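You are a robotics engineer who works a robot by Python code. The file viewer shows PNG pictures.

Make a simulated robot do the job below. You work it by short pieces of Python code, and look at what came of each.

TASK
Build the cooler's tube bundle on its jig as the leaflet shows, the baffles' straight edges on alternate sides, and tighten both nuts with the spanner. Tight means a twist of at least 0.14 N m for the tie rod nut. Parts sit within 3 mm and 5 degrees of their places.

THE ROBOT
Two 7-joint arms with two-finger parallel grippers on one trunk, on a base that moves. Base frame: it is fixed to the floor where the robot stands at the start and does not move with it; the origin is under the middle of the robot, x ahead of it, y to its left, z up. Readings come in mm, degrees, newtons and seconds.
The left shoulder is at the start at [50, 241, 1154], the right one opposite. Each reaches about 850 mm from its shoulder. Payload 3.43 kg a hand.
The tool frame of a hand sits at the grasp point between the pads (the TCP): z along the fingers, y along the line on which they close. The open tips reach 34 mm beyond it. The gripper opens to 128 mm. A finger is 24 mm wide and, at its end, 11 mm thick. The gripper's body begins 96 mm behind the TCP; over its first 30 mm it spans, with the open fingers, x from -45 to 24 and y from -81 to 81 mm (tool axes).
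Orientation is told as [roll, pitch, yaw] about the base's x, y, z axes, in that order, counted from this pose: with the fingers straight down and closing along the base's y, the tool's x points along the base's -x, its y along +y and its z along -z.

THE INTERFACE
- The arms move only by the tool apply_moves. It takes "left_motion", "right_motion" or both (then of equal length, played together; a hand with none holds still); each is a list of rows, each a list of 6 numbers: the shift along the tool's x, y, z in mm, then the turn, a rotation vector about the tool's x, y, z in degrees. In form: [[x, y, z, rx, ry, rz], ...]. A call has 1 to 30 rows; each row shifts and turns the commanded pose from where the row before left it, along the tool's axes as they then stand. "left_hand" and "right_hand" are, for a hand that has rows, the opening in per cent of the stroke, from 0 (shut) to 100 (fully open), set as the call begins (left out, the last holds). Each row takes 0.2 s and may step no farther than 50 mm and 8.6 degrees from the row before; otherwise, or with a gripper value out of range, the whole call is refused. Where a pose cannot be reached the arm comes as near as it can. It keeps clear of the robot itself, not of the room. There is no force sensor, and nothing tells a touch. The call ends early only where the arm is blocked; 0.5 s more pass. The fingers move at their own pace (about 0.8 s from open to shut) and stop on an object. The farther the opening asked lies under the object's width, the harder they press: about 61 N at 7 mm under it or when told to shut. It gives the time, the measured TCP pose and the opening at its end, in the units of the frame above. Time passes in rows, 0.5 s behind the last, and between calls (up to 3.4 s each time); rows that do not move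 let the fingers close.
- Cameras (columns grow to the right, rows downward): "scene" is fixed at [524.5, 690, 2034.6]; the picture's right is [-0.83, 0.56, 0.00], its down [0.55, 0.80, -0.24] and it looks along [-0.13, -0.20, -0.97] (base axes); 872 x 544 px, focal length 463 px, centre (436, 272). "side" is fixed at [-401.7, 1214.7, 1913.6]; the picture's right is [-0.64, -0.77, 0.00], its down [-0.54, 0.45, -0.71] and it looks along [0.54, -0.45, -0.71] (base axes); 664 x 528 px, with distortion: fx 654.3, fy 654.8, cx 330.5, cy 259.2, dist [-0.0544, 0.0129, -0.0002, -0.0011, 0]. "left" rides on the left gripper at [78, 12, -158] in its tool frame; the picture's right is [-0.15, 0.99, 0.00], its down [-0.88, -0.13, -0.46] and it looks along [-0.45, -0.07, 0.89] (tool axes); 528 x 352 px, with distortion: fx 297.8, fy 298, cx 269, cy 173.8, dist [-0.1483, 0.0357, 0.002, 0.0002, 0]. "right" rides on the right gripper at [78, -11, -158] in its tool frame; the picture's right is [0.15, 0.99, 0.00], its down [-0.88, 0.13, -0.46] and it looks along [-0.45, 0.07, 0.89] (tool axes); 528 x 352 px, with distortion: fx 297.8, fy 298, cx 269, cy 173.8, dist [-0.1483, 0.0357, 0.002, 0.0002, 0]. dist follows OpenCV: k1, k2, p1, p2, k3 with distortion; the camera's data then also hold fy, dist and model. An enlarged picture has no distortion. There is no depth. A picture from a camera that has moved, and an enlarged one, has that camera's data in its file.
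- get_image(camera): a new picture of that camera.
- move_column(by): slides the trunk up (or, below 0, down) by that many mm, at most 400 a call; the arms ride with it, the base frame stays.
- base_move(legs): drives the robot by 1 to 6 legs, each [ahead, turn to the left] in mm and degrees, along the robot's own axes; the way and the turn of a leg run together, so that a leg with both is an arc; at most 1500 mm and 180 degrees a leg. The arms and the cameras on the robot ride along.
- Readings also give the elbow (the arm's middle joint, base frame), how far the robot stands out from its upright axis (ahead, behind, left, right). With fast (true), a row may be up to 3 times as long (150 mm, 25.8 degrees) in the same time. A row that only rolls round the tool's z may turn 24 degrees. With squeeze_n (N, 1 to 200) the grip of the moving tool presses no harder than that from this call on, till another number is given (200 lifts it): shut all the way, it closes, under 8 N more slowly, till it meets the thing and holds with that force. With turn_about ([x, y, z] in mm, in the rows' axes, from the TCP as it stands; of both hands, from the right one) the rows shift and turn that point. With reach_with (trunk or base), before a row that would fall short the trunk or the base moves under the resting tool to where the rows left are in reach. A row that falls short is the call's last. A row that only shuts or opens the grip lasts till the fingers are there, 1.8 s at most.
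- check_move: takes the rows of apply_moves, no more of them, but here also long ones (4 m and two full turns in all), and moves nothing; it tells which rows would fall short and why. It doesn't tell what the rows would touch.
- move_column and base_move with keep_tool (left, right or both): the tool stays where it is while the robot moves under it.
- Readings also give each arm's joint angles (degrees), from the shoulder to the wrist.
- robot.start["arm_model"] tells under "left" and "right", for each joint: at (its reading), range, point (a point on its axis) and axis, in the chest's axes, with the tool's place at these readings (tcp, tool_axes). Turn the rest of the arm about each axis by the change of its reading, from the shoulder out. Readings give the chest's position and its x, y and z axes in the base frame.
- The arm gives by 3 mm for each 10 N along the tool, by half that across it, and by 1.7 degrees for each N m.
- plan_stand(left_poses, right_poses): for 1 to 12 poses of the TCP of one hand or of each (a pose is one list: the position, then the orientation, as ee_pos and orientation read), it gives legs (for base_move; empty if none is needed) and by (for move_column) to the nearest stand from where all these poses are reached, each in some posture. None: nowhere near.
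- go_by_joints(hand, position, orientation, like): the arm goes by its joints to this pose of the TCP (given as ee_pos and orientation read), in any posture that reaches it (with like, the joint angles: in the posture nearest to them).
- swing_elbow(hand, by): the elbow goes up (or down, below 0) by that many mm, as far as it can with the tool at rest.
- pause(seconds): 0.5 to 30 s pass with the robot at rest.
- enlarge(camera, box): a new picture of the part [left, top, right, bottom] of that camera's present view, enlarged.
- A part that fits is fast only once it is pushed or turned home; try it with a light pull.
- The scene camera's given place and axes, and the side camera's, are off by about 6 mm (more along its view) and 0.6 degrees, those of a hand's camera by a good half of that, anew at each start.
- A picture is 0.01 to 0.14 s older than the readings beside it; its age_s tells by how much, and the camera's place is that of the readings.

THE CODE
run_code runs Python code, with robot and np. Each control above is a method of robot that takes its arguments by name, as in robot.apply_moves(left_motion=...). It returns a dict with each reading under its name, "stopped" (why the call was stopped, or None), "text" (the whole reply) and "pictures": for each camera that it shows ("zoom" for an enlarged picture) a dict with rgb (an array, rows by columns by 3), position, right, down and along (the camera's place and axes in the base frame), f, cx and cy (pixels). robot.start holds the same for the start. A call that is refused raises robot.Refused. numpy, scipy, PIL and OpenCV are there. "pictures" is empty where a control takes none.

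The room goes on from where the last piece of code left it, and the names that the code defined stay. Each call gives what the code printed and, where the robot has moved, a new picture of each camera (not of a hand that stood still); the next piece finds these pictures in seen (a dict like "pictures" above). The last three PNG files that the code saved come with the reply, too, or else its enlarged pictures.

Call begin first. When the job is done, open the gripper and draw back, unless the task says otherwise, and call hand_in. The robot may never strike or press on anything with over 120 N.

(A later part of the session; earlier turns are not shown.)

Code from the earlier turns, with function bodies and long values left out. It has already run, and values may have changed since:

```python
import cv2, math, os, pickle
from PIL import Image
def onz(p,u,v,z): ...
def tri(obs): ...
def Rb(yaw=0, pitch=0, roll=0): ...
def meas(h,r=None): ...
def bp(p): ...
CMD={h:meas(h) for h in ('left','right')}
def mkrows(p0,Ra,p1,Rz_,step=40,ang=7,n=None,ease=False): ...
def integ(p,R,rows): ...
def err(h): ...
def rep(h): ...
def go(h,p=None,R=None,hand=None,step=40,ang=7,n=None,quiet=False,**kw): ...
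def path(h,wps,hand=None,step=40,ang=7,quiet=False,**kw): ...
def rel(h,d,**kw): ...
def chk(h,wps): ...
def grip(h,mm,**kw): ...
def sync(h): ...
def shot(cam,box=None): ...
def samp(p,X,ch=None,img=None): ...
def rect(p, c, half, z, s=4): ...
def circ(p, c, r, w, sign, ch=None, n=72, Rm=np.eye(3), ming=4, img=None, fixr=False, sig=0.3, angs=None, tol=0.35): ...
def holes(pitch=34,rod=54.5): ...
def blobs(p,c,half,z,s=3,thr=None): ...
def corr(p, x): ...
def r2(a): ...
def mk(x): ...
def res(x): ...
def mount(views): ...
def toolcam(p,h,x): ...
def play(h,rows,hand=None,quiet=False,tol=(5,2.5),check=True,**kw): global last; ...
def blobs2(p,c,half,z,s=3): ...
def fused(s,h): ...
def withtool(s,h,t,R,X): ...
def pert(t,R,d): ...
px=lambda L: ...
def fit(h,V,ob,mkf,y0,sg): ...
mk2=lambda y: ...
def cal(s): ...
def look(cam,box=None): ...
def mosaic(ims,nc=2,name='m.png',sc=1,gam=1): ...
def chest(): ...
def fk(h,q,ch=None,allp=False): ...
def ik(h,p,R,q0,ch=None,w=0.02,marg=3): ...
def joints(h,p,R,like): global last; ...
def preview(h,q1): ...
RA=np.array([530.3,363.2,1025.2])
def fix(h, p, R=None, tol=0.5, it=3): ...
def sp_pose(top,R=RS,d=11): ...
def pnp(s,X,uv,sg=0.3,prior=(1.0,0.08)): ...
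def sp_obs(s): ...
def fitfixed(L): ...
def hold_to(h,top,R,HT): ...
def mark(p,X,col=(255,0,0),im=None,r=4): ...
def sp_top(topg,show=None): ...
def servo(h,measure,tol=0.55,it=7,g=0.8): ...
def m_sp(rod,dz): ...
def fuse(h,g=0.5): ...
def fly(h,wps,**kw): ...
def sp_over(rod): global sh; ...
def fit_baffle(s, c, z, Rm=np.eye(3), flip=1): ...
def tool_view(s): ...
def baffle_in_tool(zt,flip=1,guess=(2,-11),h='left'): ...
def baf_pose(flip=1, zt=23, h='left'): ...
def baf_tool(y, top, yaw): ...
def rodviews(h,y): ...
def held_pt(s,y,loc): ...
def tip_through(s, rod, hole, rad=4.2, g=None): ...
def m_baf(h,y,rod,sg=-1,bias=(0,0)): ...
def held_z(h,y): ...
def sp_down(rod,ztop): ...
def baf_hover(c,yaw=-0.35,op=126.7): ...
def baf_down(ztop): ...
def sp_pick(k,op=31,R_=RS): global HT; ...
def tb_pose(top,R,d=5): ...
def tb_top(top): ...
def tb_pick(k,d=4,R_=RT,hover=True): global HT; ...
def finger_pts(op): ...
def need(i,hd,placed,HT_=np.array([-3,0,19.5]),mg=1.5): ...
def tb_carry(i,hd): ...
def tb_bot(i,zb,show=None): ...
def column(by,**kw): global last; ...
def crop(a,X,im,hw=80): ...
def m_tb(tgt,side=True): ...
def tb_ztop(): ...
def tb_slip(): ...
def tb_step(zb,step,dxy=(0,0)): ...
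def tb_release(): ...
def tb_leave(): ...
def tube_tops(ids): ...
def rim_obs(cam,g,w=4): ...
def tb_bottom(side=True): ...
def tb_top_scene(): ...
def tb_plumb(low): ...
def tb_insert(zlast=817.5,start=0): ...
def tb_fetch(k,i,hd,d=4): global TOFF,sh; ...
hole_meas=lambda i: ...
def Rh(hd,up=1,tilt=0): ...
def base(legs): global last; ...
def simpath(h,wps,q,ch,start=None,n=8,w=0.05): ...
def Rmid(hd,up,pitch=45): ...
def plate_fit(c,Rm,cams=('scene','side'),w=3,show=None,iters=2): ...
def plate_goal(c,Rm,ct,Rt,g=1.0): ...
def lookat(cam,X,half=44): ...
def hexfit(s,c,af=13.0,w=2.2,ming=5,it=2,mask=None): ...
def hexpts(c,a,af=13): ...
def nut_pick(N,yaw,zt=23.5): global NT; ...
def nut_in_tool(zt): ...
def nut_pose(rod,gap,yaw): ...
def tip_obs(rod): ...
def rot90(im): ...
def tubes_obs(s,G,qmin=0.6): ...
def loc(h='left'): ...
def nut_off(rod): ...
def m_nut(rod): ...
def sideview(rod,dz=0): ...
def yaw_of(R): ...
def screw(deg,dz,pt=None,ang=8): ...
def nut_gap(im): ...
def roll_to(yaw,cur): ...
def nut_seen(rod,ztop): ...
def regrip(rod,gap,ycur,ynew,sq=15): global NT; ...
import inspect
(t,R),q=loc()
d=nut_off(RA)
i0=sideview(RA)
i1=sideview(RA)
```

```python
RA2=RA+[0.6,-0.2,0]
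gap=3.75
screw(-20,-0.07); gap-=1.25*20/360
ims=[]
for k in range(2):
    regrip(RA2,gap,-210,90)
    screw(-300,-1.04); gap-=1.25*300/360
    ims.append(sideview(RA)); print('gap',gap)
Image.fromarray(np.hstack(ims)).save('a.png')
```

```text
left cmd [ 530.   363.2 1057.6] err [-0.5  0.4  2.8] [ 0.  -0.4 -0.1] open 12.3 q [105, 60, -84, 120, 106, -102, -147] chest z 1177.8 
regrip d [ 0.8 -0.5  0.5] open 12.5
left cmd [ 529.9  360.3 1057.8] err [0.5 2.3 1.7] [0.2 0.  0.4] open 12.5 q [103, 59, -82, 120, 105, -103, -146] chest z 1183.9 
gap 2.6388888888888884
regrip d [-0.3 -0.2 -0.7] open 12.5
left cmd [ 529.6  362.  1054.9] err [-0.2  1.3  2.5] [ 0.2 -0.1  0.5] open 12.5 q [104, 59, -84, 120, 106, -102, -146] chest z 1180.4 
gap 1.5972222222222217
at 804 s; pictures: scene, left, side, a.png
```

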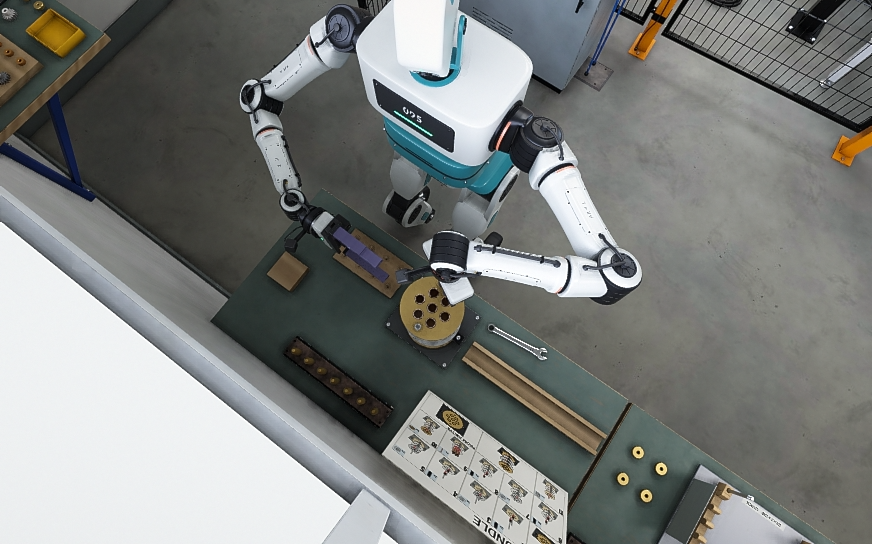

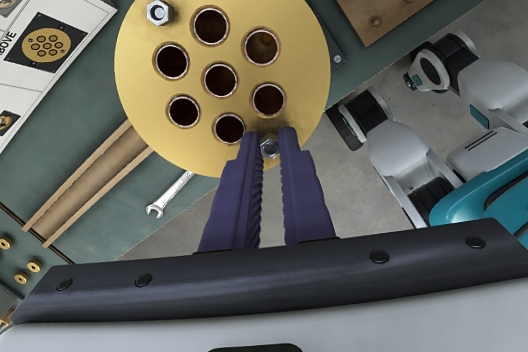

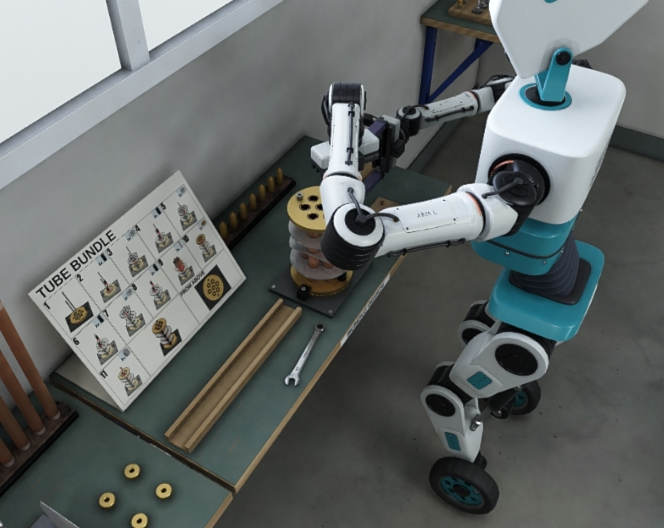

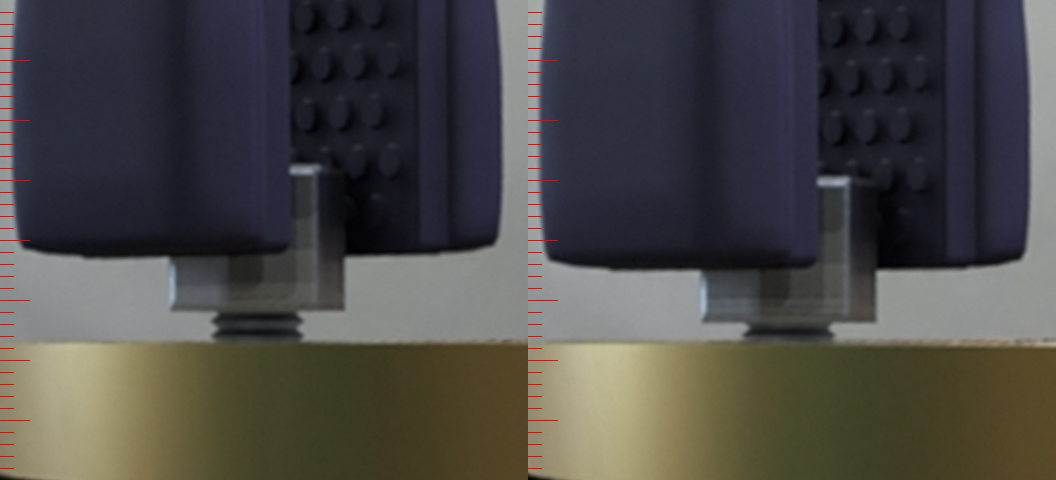

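```python
ims=[]
regrip(RA2,gap,-210,90)
screw(-300,-1.04); gap-=1.25*300/360
ims.append(sideview(RA)); print('gap',gap)
regrip(RA2,gap,-210,-30,sq=10)
screw(-85,-0.3); gap-=1.25*85/360
ims.append(sideview(RA)); print('gap',gap)
Image.fromarray(np.hstack(ims)).save('a.png')
```

```text
regrip d [ 0.4 -0.3 -0.1] open 12.7
left cmd [ 530.   361.  1053.9] err [0.1 2.2 2.8] [0.3 0.1 0.6] open 12.7 q [105, 59, -85, 119, 106, -102, -147] chest z 1176.7 
gap 0.5555555555555549
regrip d [-0.3  0.3 -0.7] open 12.5
left cmd [ 529.6  362.5 1053.8] err [0.5 1.8 2.8] [0.2 0.2 0.5] open 12.5 q [109, 60, -90, 120, 107, -100, -53] chest z 1179.7 
gap 0.260416666666666
at 831 s; pictures: scene, left, side, a.png
```

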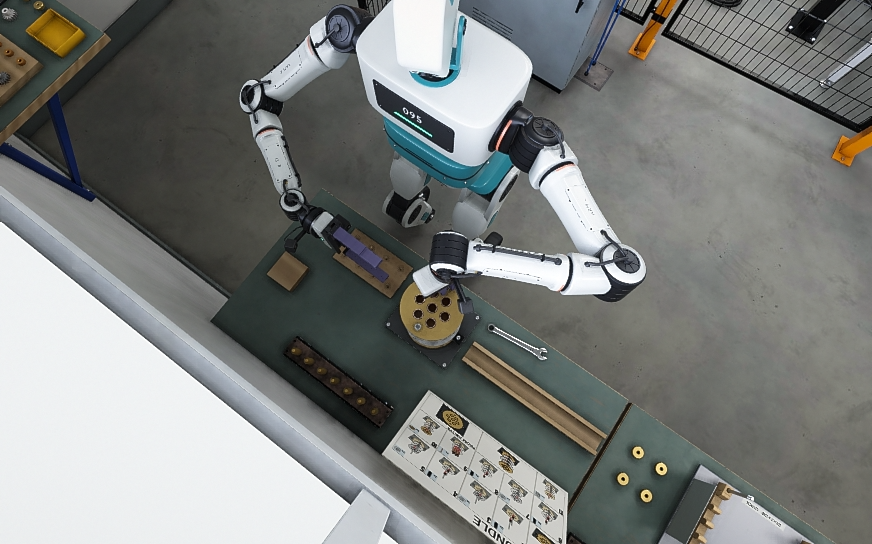

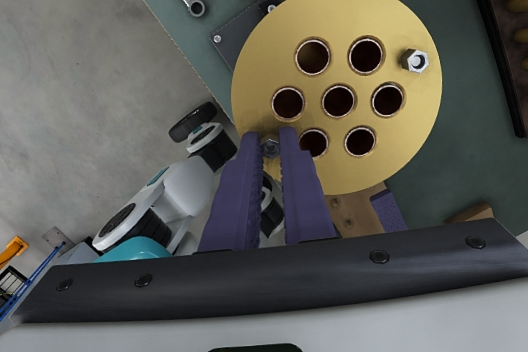

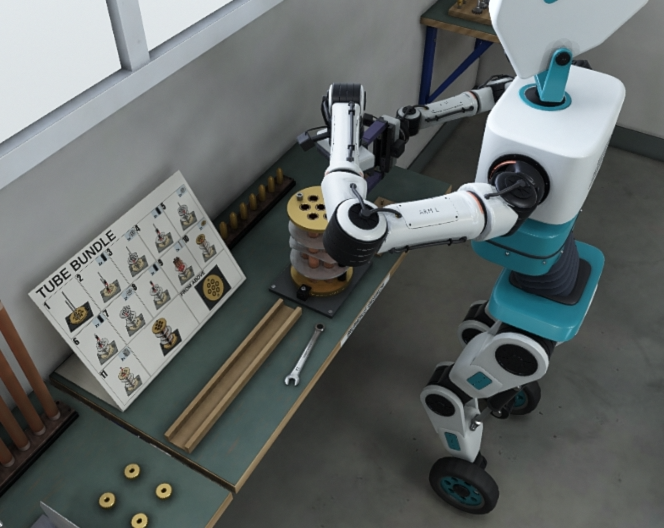

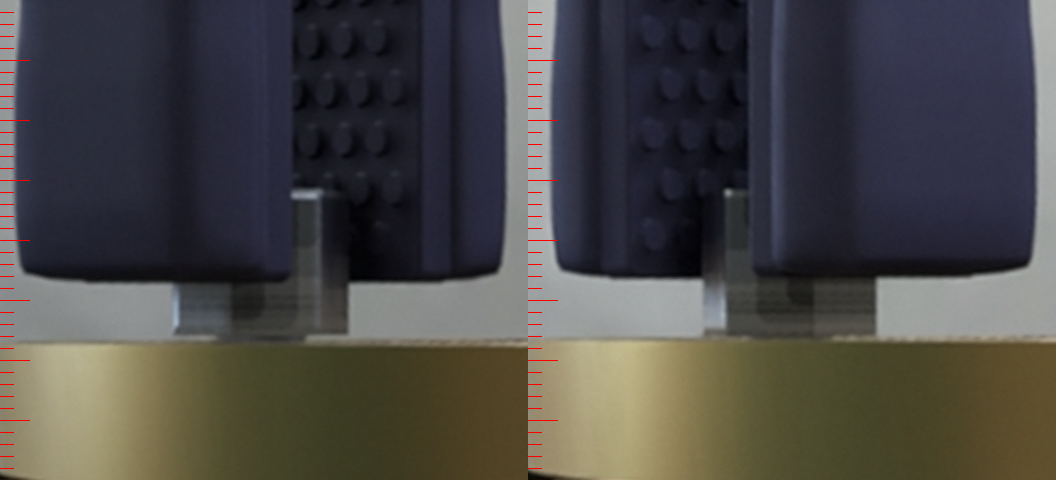

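```python
e,_=err('left')
rel('left',[0,0,e[2]-0.5],n=1,quiet=True,tol=(7,4))
grip('left',30,quiet=True,tol=(7,4)); play('left',[[0]*6],quiet=True,tol=(7,4))
rel('left',[0,0,25],step=8,tol=(7,4))
s,c,anA,af,q,pts=nut_seen(RA,1030.0); print(c,anA,af,q)
rel('left',[0,0,30],step=15,tol=(7,4)); sync('left')
fly('left',[([498,575,1110],Rb(-10)),([498,575,1100],Rb(98))])
chk('left',[([498,575,950],None),([498,575,835],None)])
Image.fromarray(s['rgb']).save('a.png')
```

```text
left cmd [ 529.6  362.5 1081.1] err [0.8 0.6 4.4] [ 0.2 -0.2  0.6] open 29.7 q [113, 58, -89, 118, 110, -102, -53] chest z 1179.8 
[ 530.81  363.81 1030.  ] 5.208029942147974 12.921671469993347 1.0
left cmd [ 529.6  362.5 1111.1] err [ 0.1 -0.   5.9] [ 0.2 -0.2  0.6] open 29.7 q [116, 57, -86, 115, 113, -106, -53] chest z 1179.8 
left cmd [ 498.  575. 1100.] err [ 0.2  0.8 -2.5] [0.1 0.1 0. ] open 29.7 q [131, 87, -105, 108, 101, -114, 122] chest z 1187.1 
every row is in reach
at 842 s; pictures: scene, left, side, a.png
```

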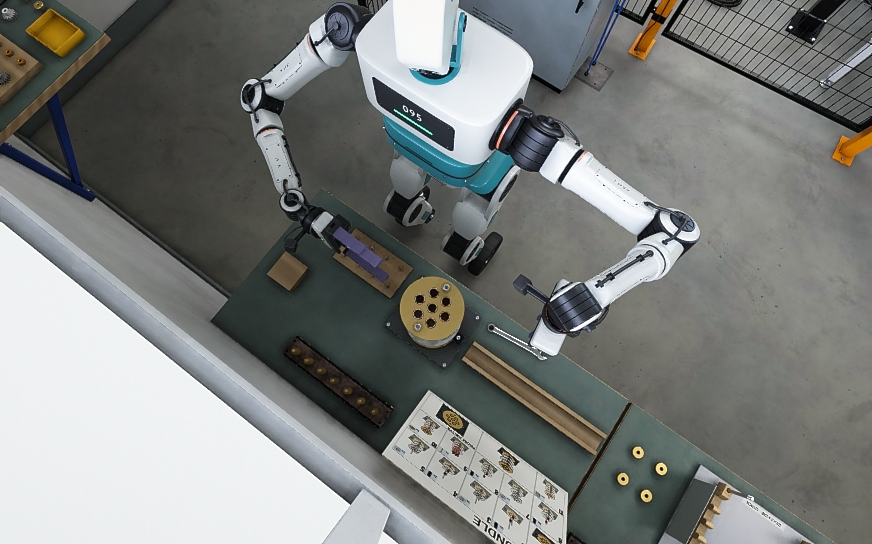

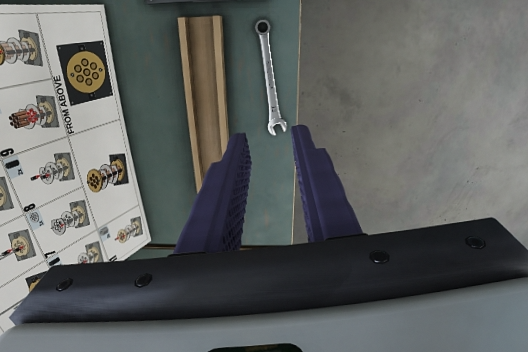

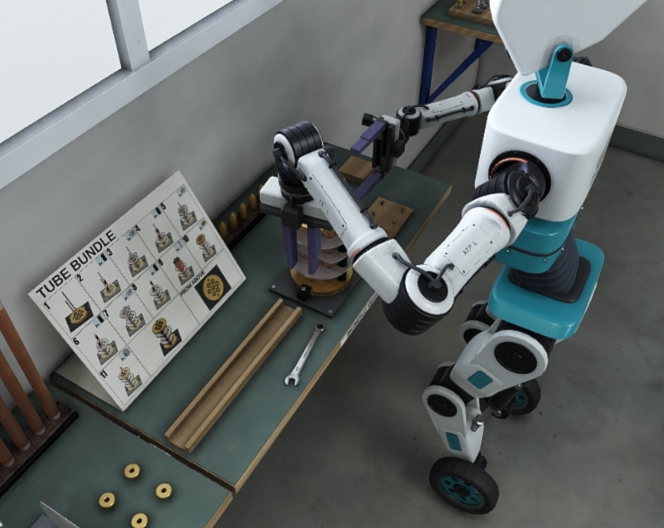

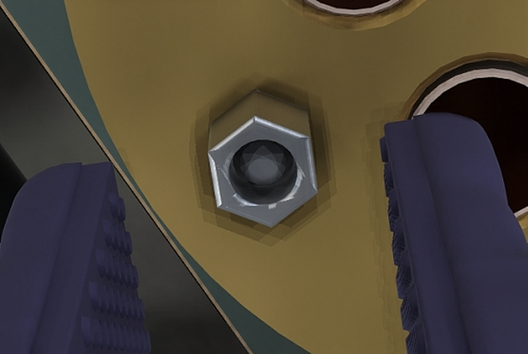

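```python
fly('left',[([498,590,910],Rb(98))],hand=60,step=30)
S1=lookat('left',np.array([508,500,803.]),44); S2=lookat('left',np.array([488,648,803.]),44); S0=look('left',[170,20,370,200])
Image.fromarray(np.hstack([S1['rgb'],S2['rgb']])).save('a.png')
Image.fromarray(np.rot90(rect(S0,[498,575],(30,100),804,s=6),0).copy()).save('b.png')
print(S0['position'])
```

```text
left cmd [498. 590. 910.] err [-0.4  0.6 -3.5] [-0.2  0.2 -0. ] open 76.6 q [110, 94, -116, 112, 86, -85, 117] chest z 1181.4 
[ 497.6   515.91 1063.27]
at 844 s; pictures: scene, left, side, a.png, b.png
```

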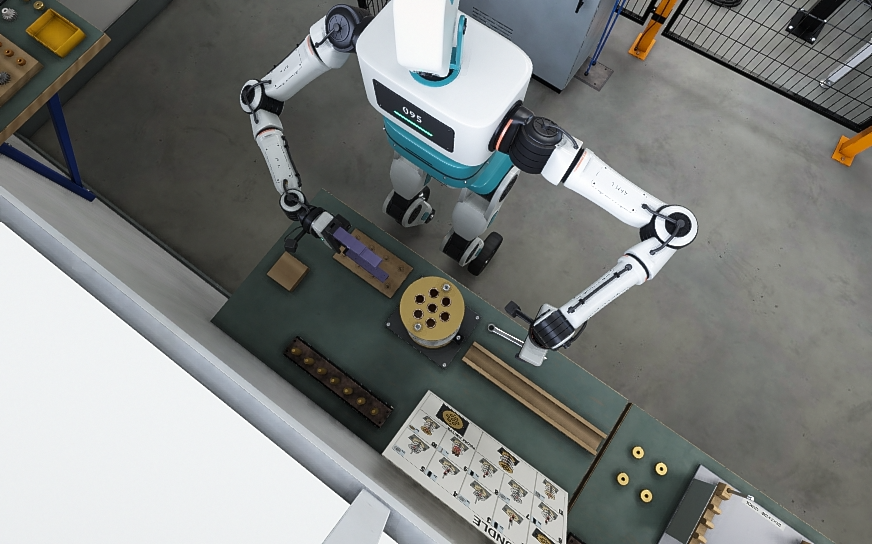

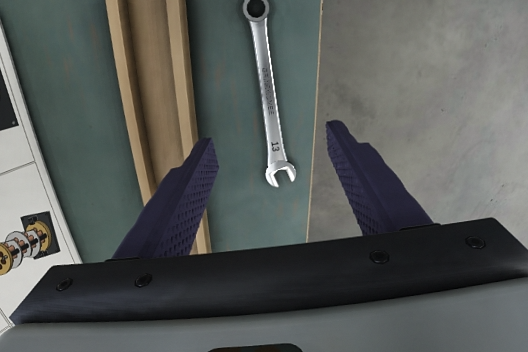

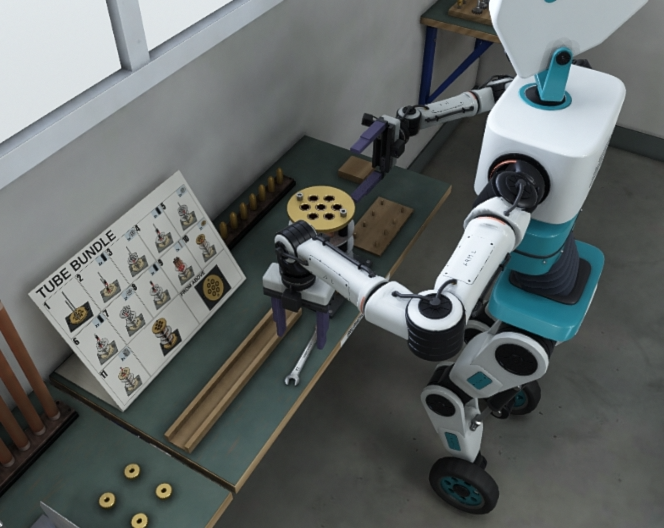

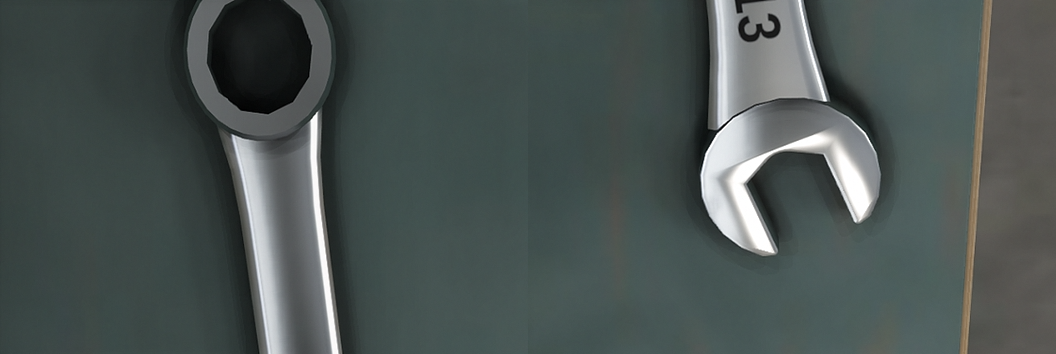

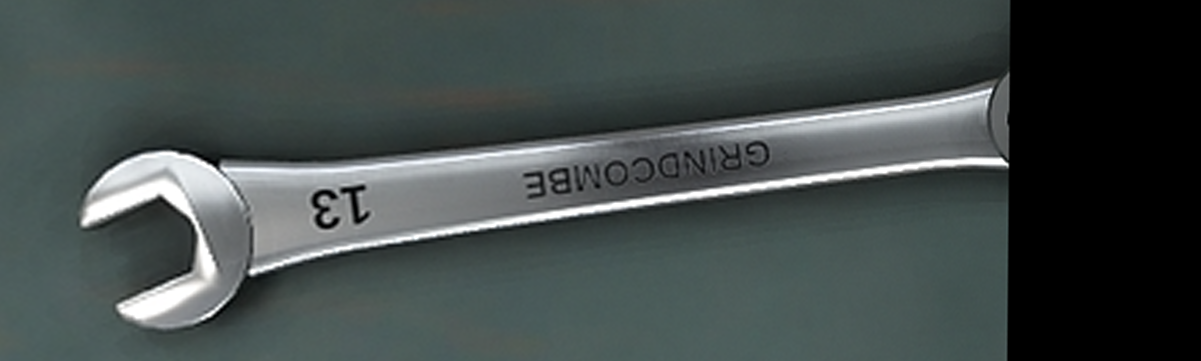

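```python
fly('left',[([503,560,880],Rb(98))],hand=45,step=20)
S3=lookat('left',np.array([508,500,806.]),44); S4=lookat('left',np.array([490,645,803.]),44); S5=look('left')
fly('left',[([503,575,900],Rb(60)),([515,590,890],Rb(8))],step=20)
S6=lookat('left',np.array([508,500,806.]),44); S7=lookat('left',np.array([490,645,803.]),44); S8=lookat('left',np.array([499,575,803.]),44)
Image.fromarray(np.vstack([np.hstack([S3['rgb'],S4['rgb']]),np.hstack([S6['rgb'],S7['rgb']])])).save('a.png')
Image.fromarray(S8['rgb']).save('b.png')
print(S3['position'],S6['position'])
```

```text
left cmd [503. 560. 880.] err [ 0.3  0.  -0.2] [-0.   0.2  0.1] open 63.8 q [106, 90, -119, 115, 85, -79, 123] chest z 1181.4 
left cmd [515. 590. 890.] err [ 1.  -1.2  1.8] [-0.3 -0.3 -0.1] open 57.3 q [101, 90, -111, 109, 87, -80, 27] chest z 1181.4 
[ 503.47  485.15 1037.1 ] [ 439.98  590.47 1048.46]
at 849 s; pictures: scene, left, side, a.png, b.png
```

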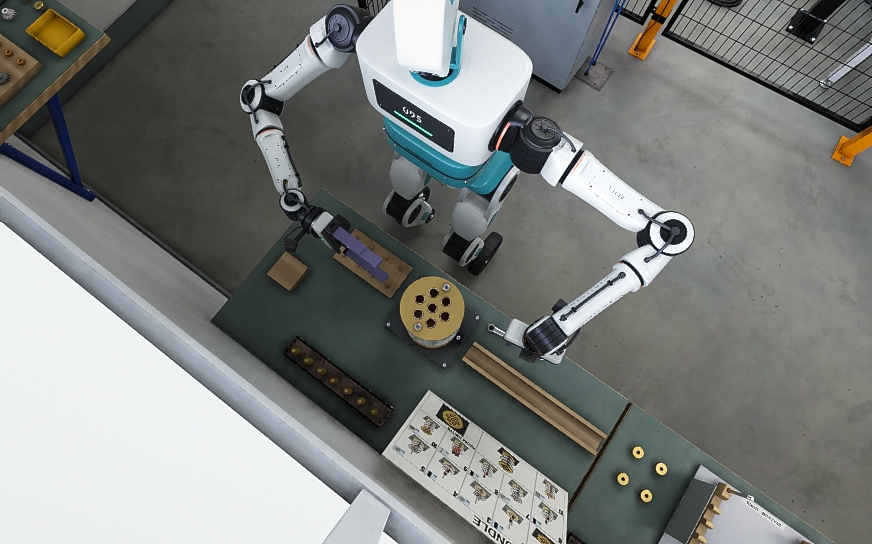

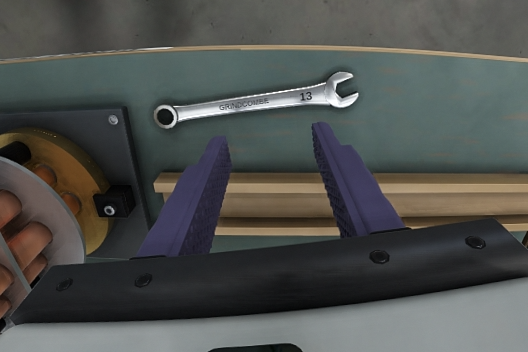

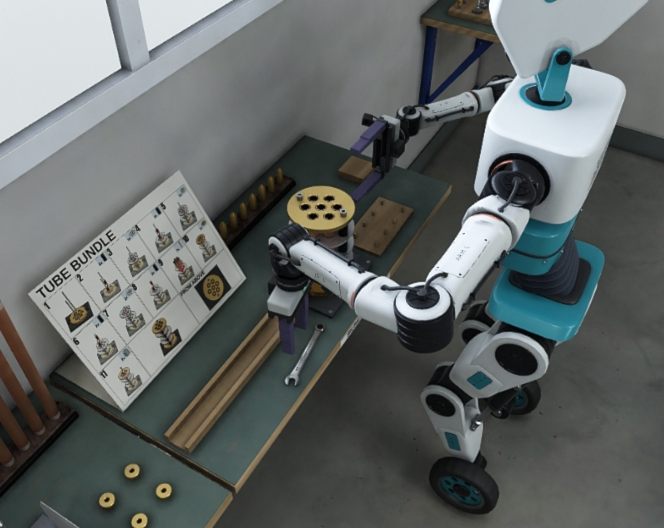

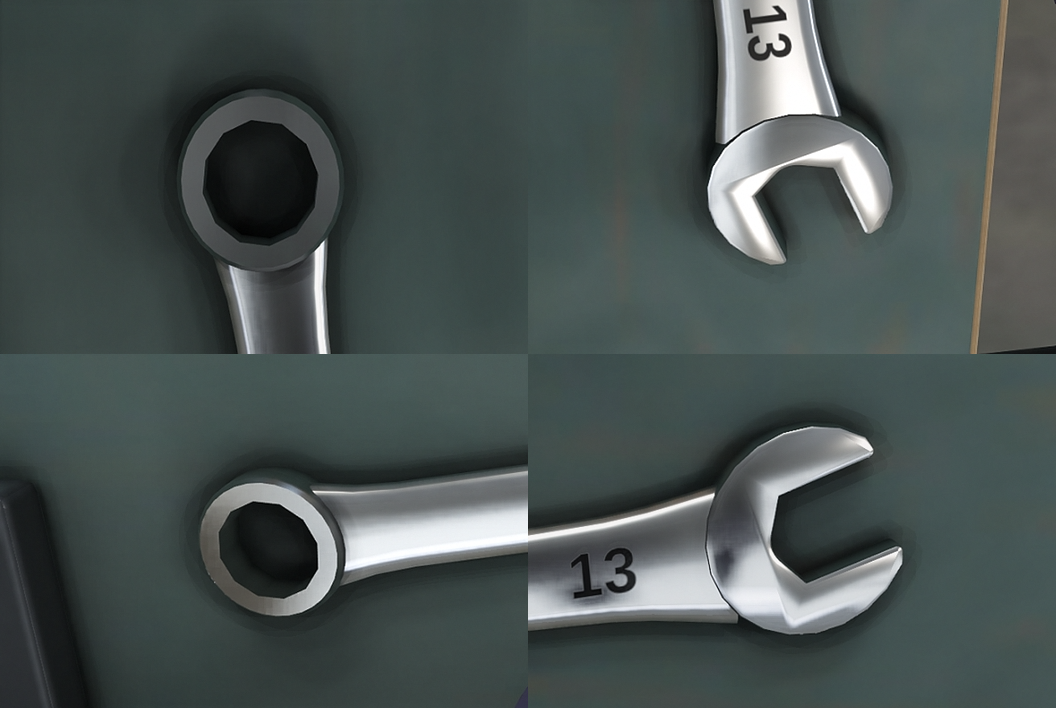

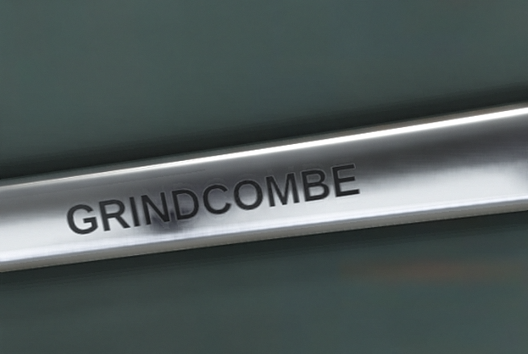

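```python
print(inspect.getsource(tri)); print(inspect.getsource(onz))
def T2(*a):
    return tri(*a)
import itertools
def tri2(obs):
    A=np.zeros((3,3));b=np.zeros(3);L=[]
    for s,uv in obs:
        X=onz(s,uv,700.) ; X=np.array(X).reshape(-1)[:3]; o=s['position']; d=(X-o)/np.linalg.norm(X-o); P=np.eye(3)-np.outer(d,d); A+=P;b+=P@o;L.append((o,P))
    X=np.linalg.solve(A,b); return X,[round(np.linalg.norm(P@(X-o)),2) for o,P in L]
print('ring top',tri2([(S3,(260.5,182.5)),(S6,(268,549-354))]))
print('tip1',tri2([(S4,(785-528,262)),(S7,(902-528,547-354))]))
print('tip2',tri2([(S4,(866-528,232)),(S7,(872-528,450-354))]))
print('13',tri2([(S4,(767-528,47)),(S7,(620-528,570-354))]))
ims=[rect(S3,[508,500],18,808,s=14),rect(S6,[508,500],18,808,s=14),rect(S4,[490,645],18,805,s=14),rect(S7,[490,645],18,805,s=14)]
Image.fromarray(np.vstack([np.hstack(ims[:2]),np.hstack(ims[2:])])).save('a.png')
```

```text
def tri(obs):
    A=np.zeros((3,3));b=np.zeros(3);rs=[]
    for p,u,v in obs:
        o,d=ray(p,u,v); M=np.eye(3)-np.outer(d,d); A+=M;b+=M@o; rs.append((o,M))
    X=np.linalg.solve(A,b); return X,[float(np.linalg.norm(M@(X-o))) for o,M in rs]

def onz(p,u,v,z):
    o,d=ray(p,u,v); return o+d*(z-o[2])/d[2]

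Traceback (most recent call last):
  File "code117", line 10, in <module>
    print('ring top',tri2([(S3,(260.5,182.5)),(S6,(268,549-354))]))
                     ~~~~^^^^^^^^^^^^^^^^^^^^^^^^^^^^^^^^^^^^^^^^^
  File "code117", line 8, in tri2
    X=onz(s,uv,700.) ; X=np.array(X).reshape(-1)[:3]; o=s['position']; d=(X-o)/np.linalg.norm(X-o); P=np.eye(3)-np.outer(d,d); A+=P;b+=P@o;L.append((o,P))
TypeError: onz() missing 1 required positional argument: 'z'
at 849 s; pictures: none, as the robot has not moved
```

```python
print('ring top',tri([(S3,260.5,182.5),(S6,268,549-354)]))
print('tip1',tri([(S4,785-528,262),(S7,902-528,547-354)]))
print('tip2',tri([(S4,866-528,232),(S7,872-528,450-354)]))
print('13',tri([(S4,767-528,47),(S7,620-528,570-354)]))
ims=[rect(S3,[508,500],18,808,s=14),rect(S6,[508,500],18,808,s=14),rect(S4,[490,645],18,805,s=14),rect(S7,[490,645],18,805,s=14)]
Image.fromarray(np.vstack([np.hstack(ims[:2]),np.hstack(ims[2:])])).save('a.png')
```

```text
ring top (array([508.96, 499.98, 808.96]), [0.32518091015797074, 0.3251809101580459])
tip1 (array([490.74, 661.35, 804.68]), [0.5526465244293615, 0.5526465244291409])
tip2 (array([477.52, 655.61, 804.19]), [0.25782923289930304, 0.2578292328992693])
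13 (array([493.96, 620.67, 804.89]), [0.3151895054028858, 0.3151895054029063])
at 849 s; pictures: a.png
```

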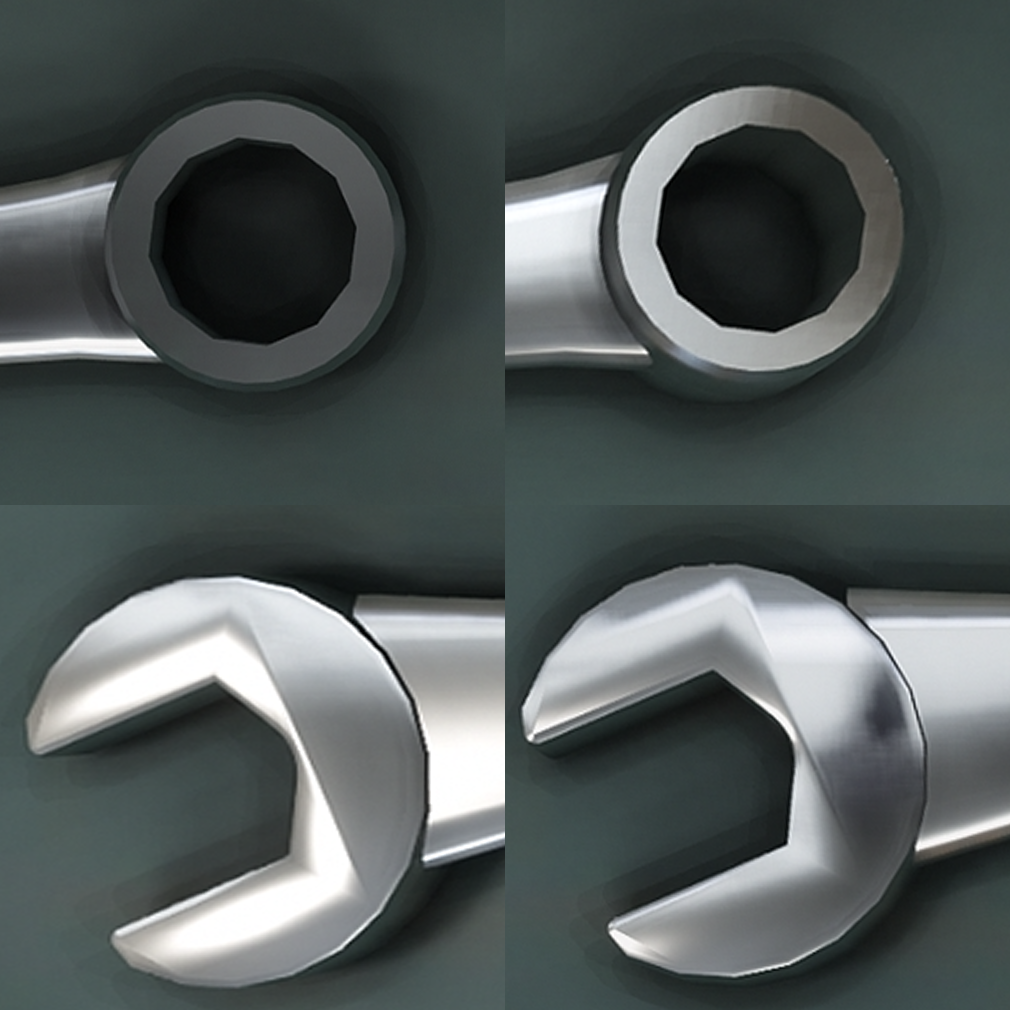

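```python
GS=np.array([496.4,592.0]); YS=97.4-180
fly('left',[([500,590,890],Rb(-40)),([GS[0],GS[1],880],Rb(YS))],step=20,hand=30/128*100)
go('left',[GS[0],GS[1],848],step=10)
s=look('left',[170,0,370,200]); print(s['T'][0],yaw_of(s['T'][1]))
im=rect(s,[493,615],(25,60),804.8,s=8)
Image.fromarray(im).save('a.png'); Image.fromarray(s['rgb']).save('b.png')
```

```text
left cmd [496.4 592.  880. ] err [-0.4 -1.5  1.1] [ 0.  -0.1 -0.3] open 30.5 q [94, 94, -106, 112, 85, -79, -64] chest z 1181.4 
left cmd [496.4 592.  848. ] err [-1.1  1.3 -0.1] [ 0.2  0.2 -0. ] open 30.5 q [90, 92, -108, 110, 84, -73, -63] chest z 1181.4 
[495.03 593.58 847.89] -82.74598018687479
at 854 s; pictures: scene, left, side, a.png, b.png
```

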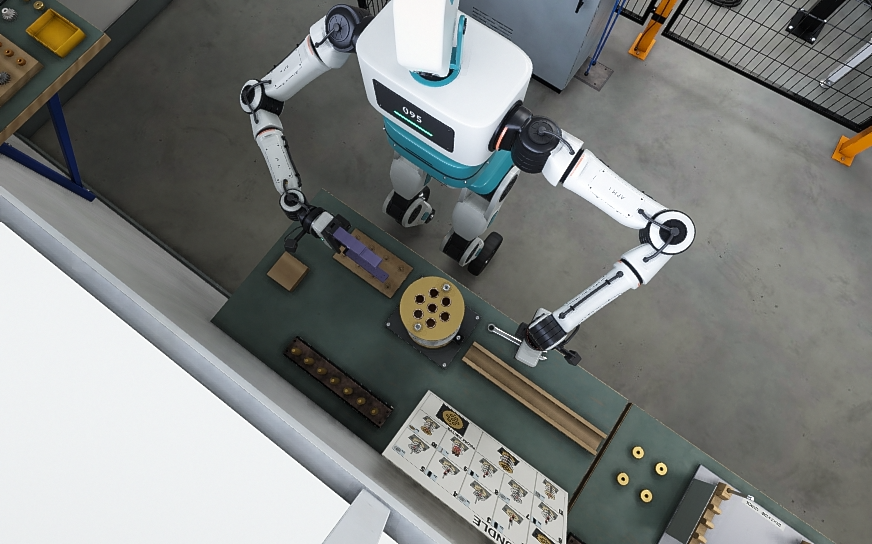

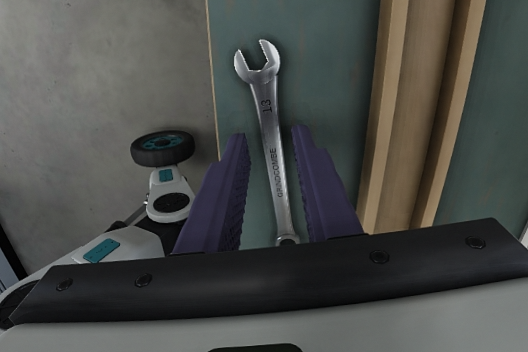

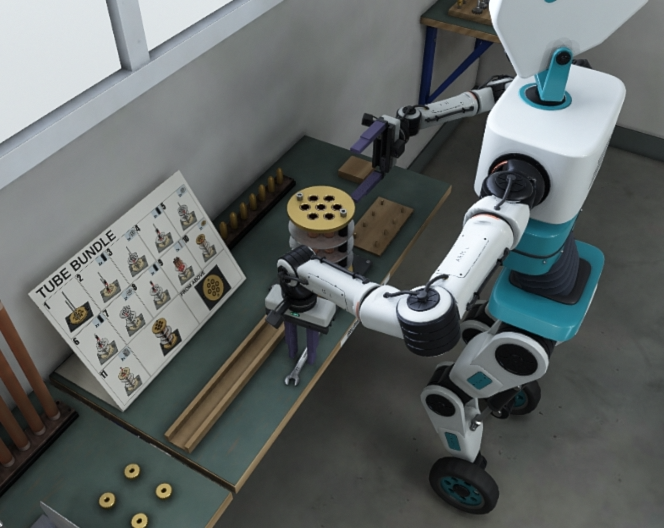

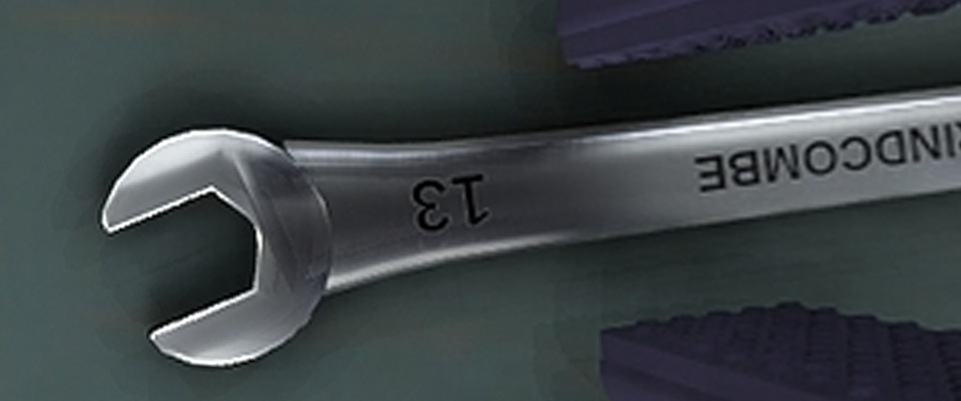

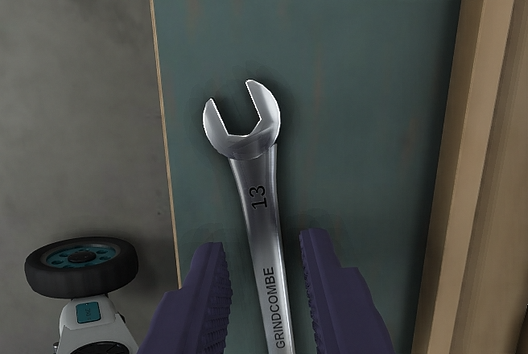

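```python
def sp_pics():
    a=look('left',[206,20,338,108]); b=look('left',[206,108,338,196]); return a,b
def patch(s,c,half,z,sc=12):
    return cv2.cvtColor(rect(s,c,half,z,s=sc),cv2.COLOR_RGB2GRAY).astype(np.float32)
def shift(ref,s,c,half,z,sc=12,m=4):
    h2=(half[0]+m,half[1]+m); im=patch(s,c,h2,z,sc)
    f=lambda x:cv2.GaussianBlur(x,(0,0),1.2)-cv2.GaussianBlur(x,(0,0),6)
    r=cv2.matchTemplate(f(im),f(ref),cv2.TM_CCOEFF_NORMED); _,v,_,(x,y)=cv2.minMaxLoc(r)
    if 0<x<r.shape[1]-1 and 0<y<r.shape[0]-1:
        dx=(r[y,x-1]-r[y,x+1])/(2*(r[y,x-1]-2*r[y,x]+r[y,x+1])); dy=(r[y-1,x]-r[y+1,x])/(2*(r[y-1,x]-2*r[y,x]+r[y+1,x]))
    else: dx=dy=0
    return np.array([-(y+dy-m*sc)/sc,-(x+dx-m*sc)/sc]),v
a0,b0=sp_pics(); c1=[488,649]; c2=[498.5,578]
r1=patch(a0,c1,(14,14),804.6); r2=patch(b0,c2,(4,10),804.9); zc0=a0['position'][2]
def true_pose():
    a,b=sp_pics(); d1,v1=shift(r1,a,c1,(14,14),804.6); d2,v2=shift(r2,b,c2,(4,10),804.9)
    L=np.linalg.norm(np.array(c1)-c2); L2=np.linalg.norm(np.array(c1)+d1-c2-d2); H=a['position'][2]-804.7
    dz=H*L/L2-H
    return a['T'][0],d1,d2,dz,(v1,v2)
for z in (840,836.5,835,833.8):
    go('left',[496.6,591.6,z],step=4,quiet=True)
    t,d1,d2,dz,v=true_pose(); print(z,'read',t.round(2),'d',d1.round(2),d2.round(2),'z by picture',round(t[2]+dz,2),np.round(v,2))
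Image.fromarray(look('left',[226,118,314,176])['rgb']).save('a.png')
```

```text
840 read [497.46 593.98 840.09] d [ 1.64 -0.18] [ 1.66 -0.25] z by picture 839.9 [0.97 0.97]
836.5 read [496.77 594.22 835.79] d [ 0.81 -0.05] [ 0.81 -0.01] z by picture 835.91 [0.96 0.97]
835 read [496.13 593.77 835.22] d [ 0.31 -0.54] [ 0.31 -0.64] z by picture 834.95 [0.96 0.97]
833.8 read [495.9  593.28 833.97] d [ 0.83 -0.54] [ 0.79 -0.66] z by picture 833.69 [0.97 0.96]
at 857 s; pictures: scene, left, side, a.png
```

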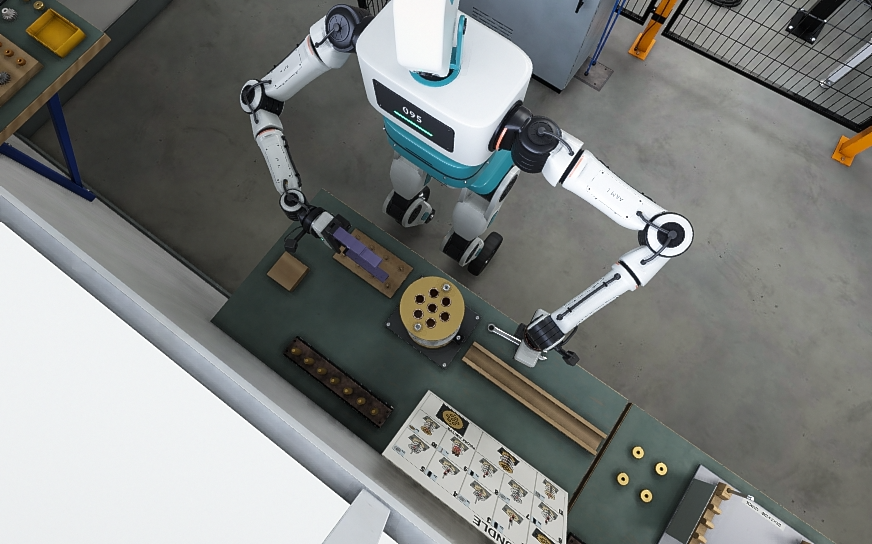

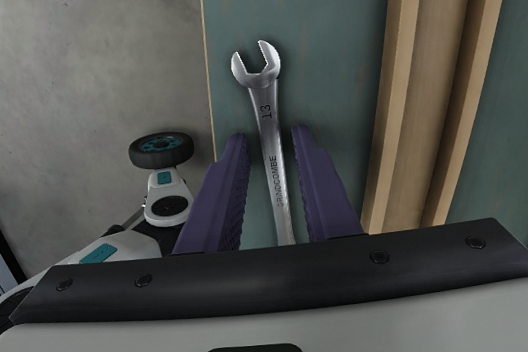

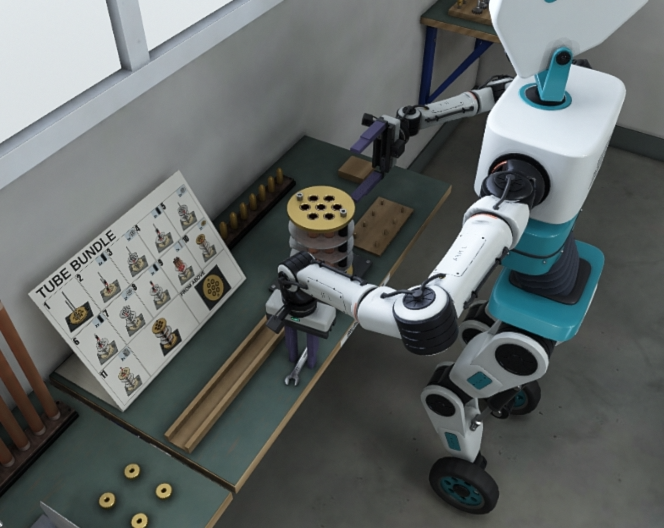

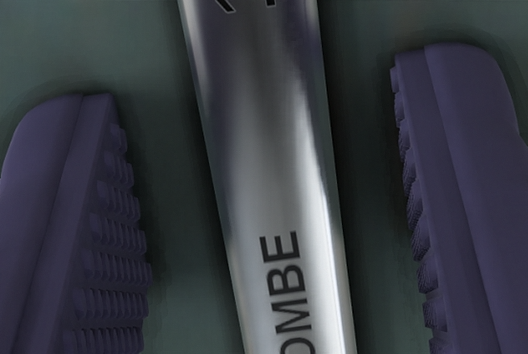

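```python
for z in (833.0,832.2):
    go('left',[496.9,591.6,z],n=1,quiet=True)
    t,d1,d2,dz,v=true_pose(); print(z,'read',t.round(2),'d',d1.round(2),d2.round(2),'z by picture',round(t[2]+dz,2),np.round(v,2))
    if t[2]+dz>z+0.4: break
rep('left')
Image.fromarray(look('left',[226,118,314,176])['rgb']).save('a.png')
```

```text
833.0 read [495.88 593.64 833.97] d [ 0.78 -0.59] [ 0.83 -0.69] z by picture 833.68 [0.97 0.97]
left cmd [496.9 591.6 833. ] err [-1.   1.7  0.8] [-0.  0.  0.] open 30.5 q [88, 91, -110, 109, 83, -70, -63] chest z 1181.5
at 857 s; pictures: scene, side, a.png
```

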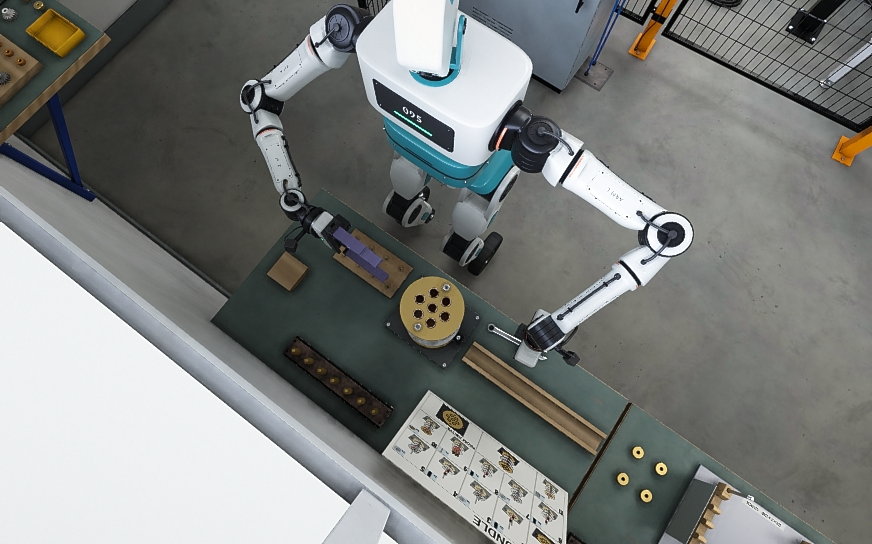

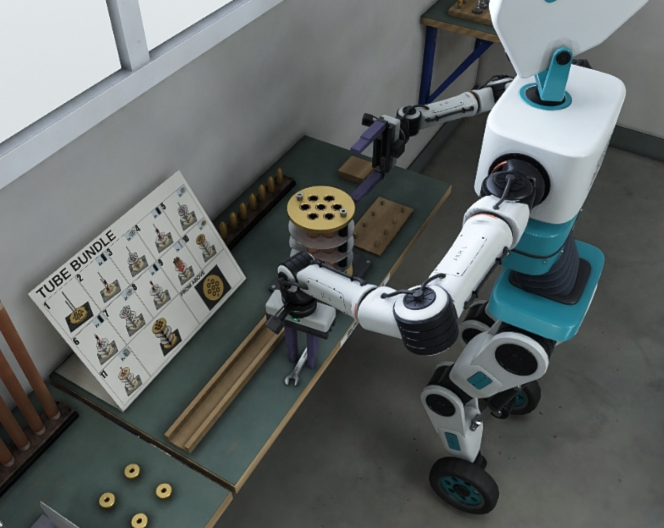

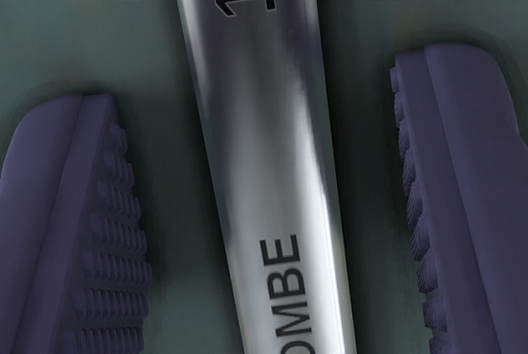

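```python
go('left',[496.9,591.6,834.0],n=1,quiet=True)
P_SP=(CMD['left'][0].copy(),CMD['left'][1].copy())
grip('left',0,squeeze_n=45); play('left',[[0]*6])
JB=[206,20,338,108]
g0=look('left',JB); T_SP=g0['T']
rel('left',[0,0,30],step=6)
g1=look('left',JB)
ims=[rect(tool_view(g),[-50,0],(32,24),-29.1,s=12) for g in (g0,g1)]
Image.fromarray(np.hstack(ims)).save('a.png'); Image.fromarray(look('left',[226,118,314,176])['rgb']).save('b.png')
```

```text
left cmd [496.9 591.6 834. ] err [-2.1  0.8 -0.4] [0.1 0.1 0.1] open 13.6 q [88, 91, -109, 109, 83, -70, -63] chest z 1181.4 
left cmd [496.9 591.6 834. ] err [-2.1  0.8 -0.4] [0.1 0.1 0.1] open 13.6 q [88, 91, -109, 109, 83, -70, -63] chest z 1181.4 
left cmd [496.9 591.6 864. ] err [-0.3  1.6 -0. ] [ 0.1 -0.  -0.1] open 13.6 q [90, 93, -106, 111, 84, -76, -64] chest z 1181.4
at 861 s; pictures: scene, left, side, a.png, b.png
```

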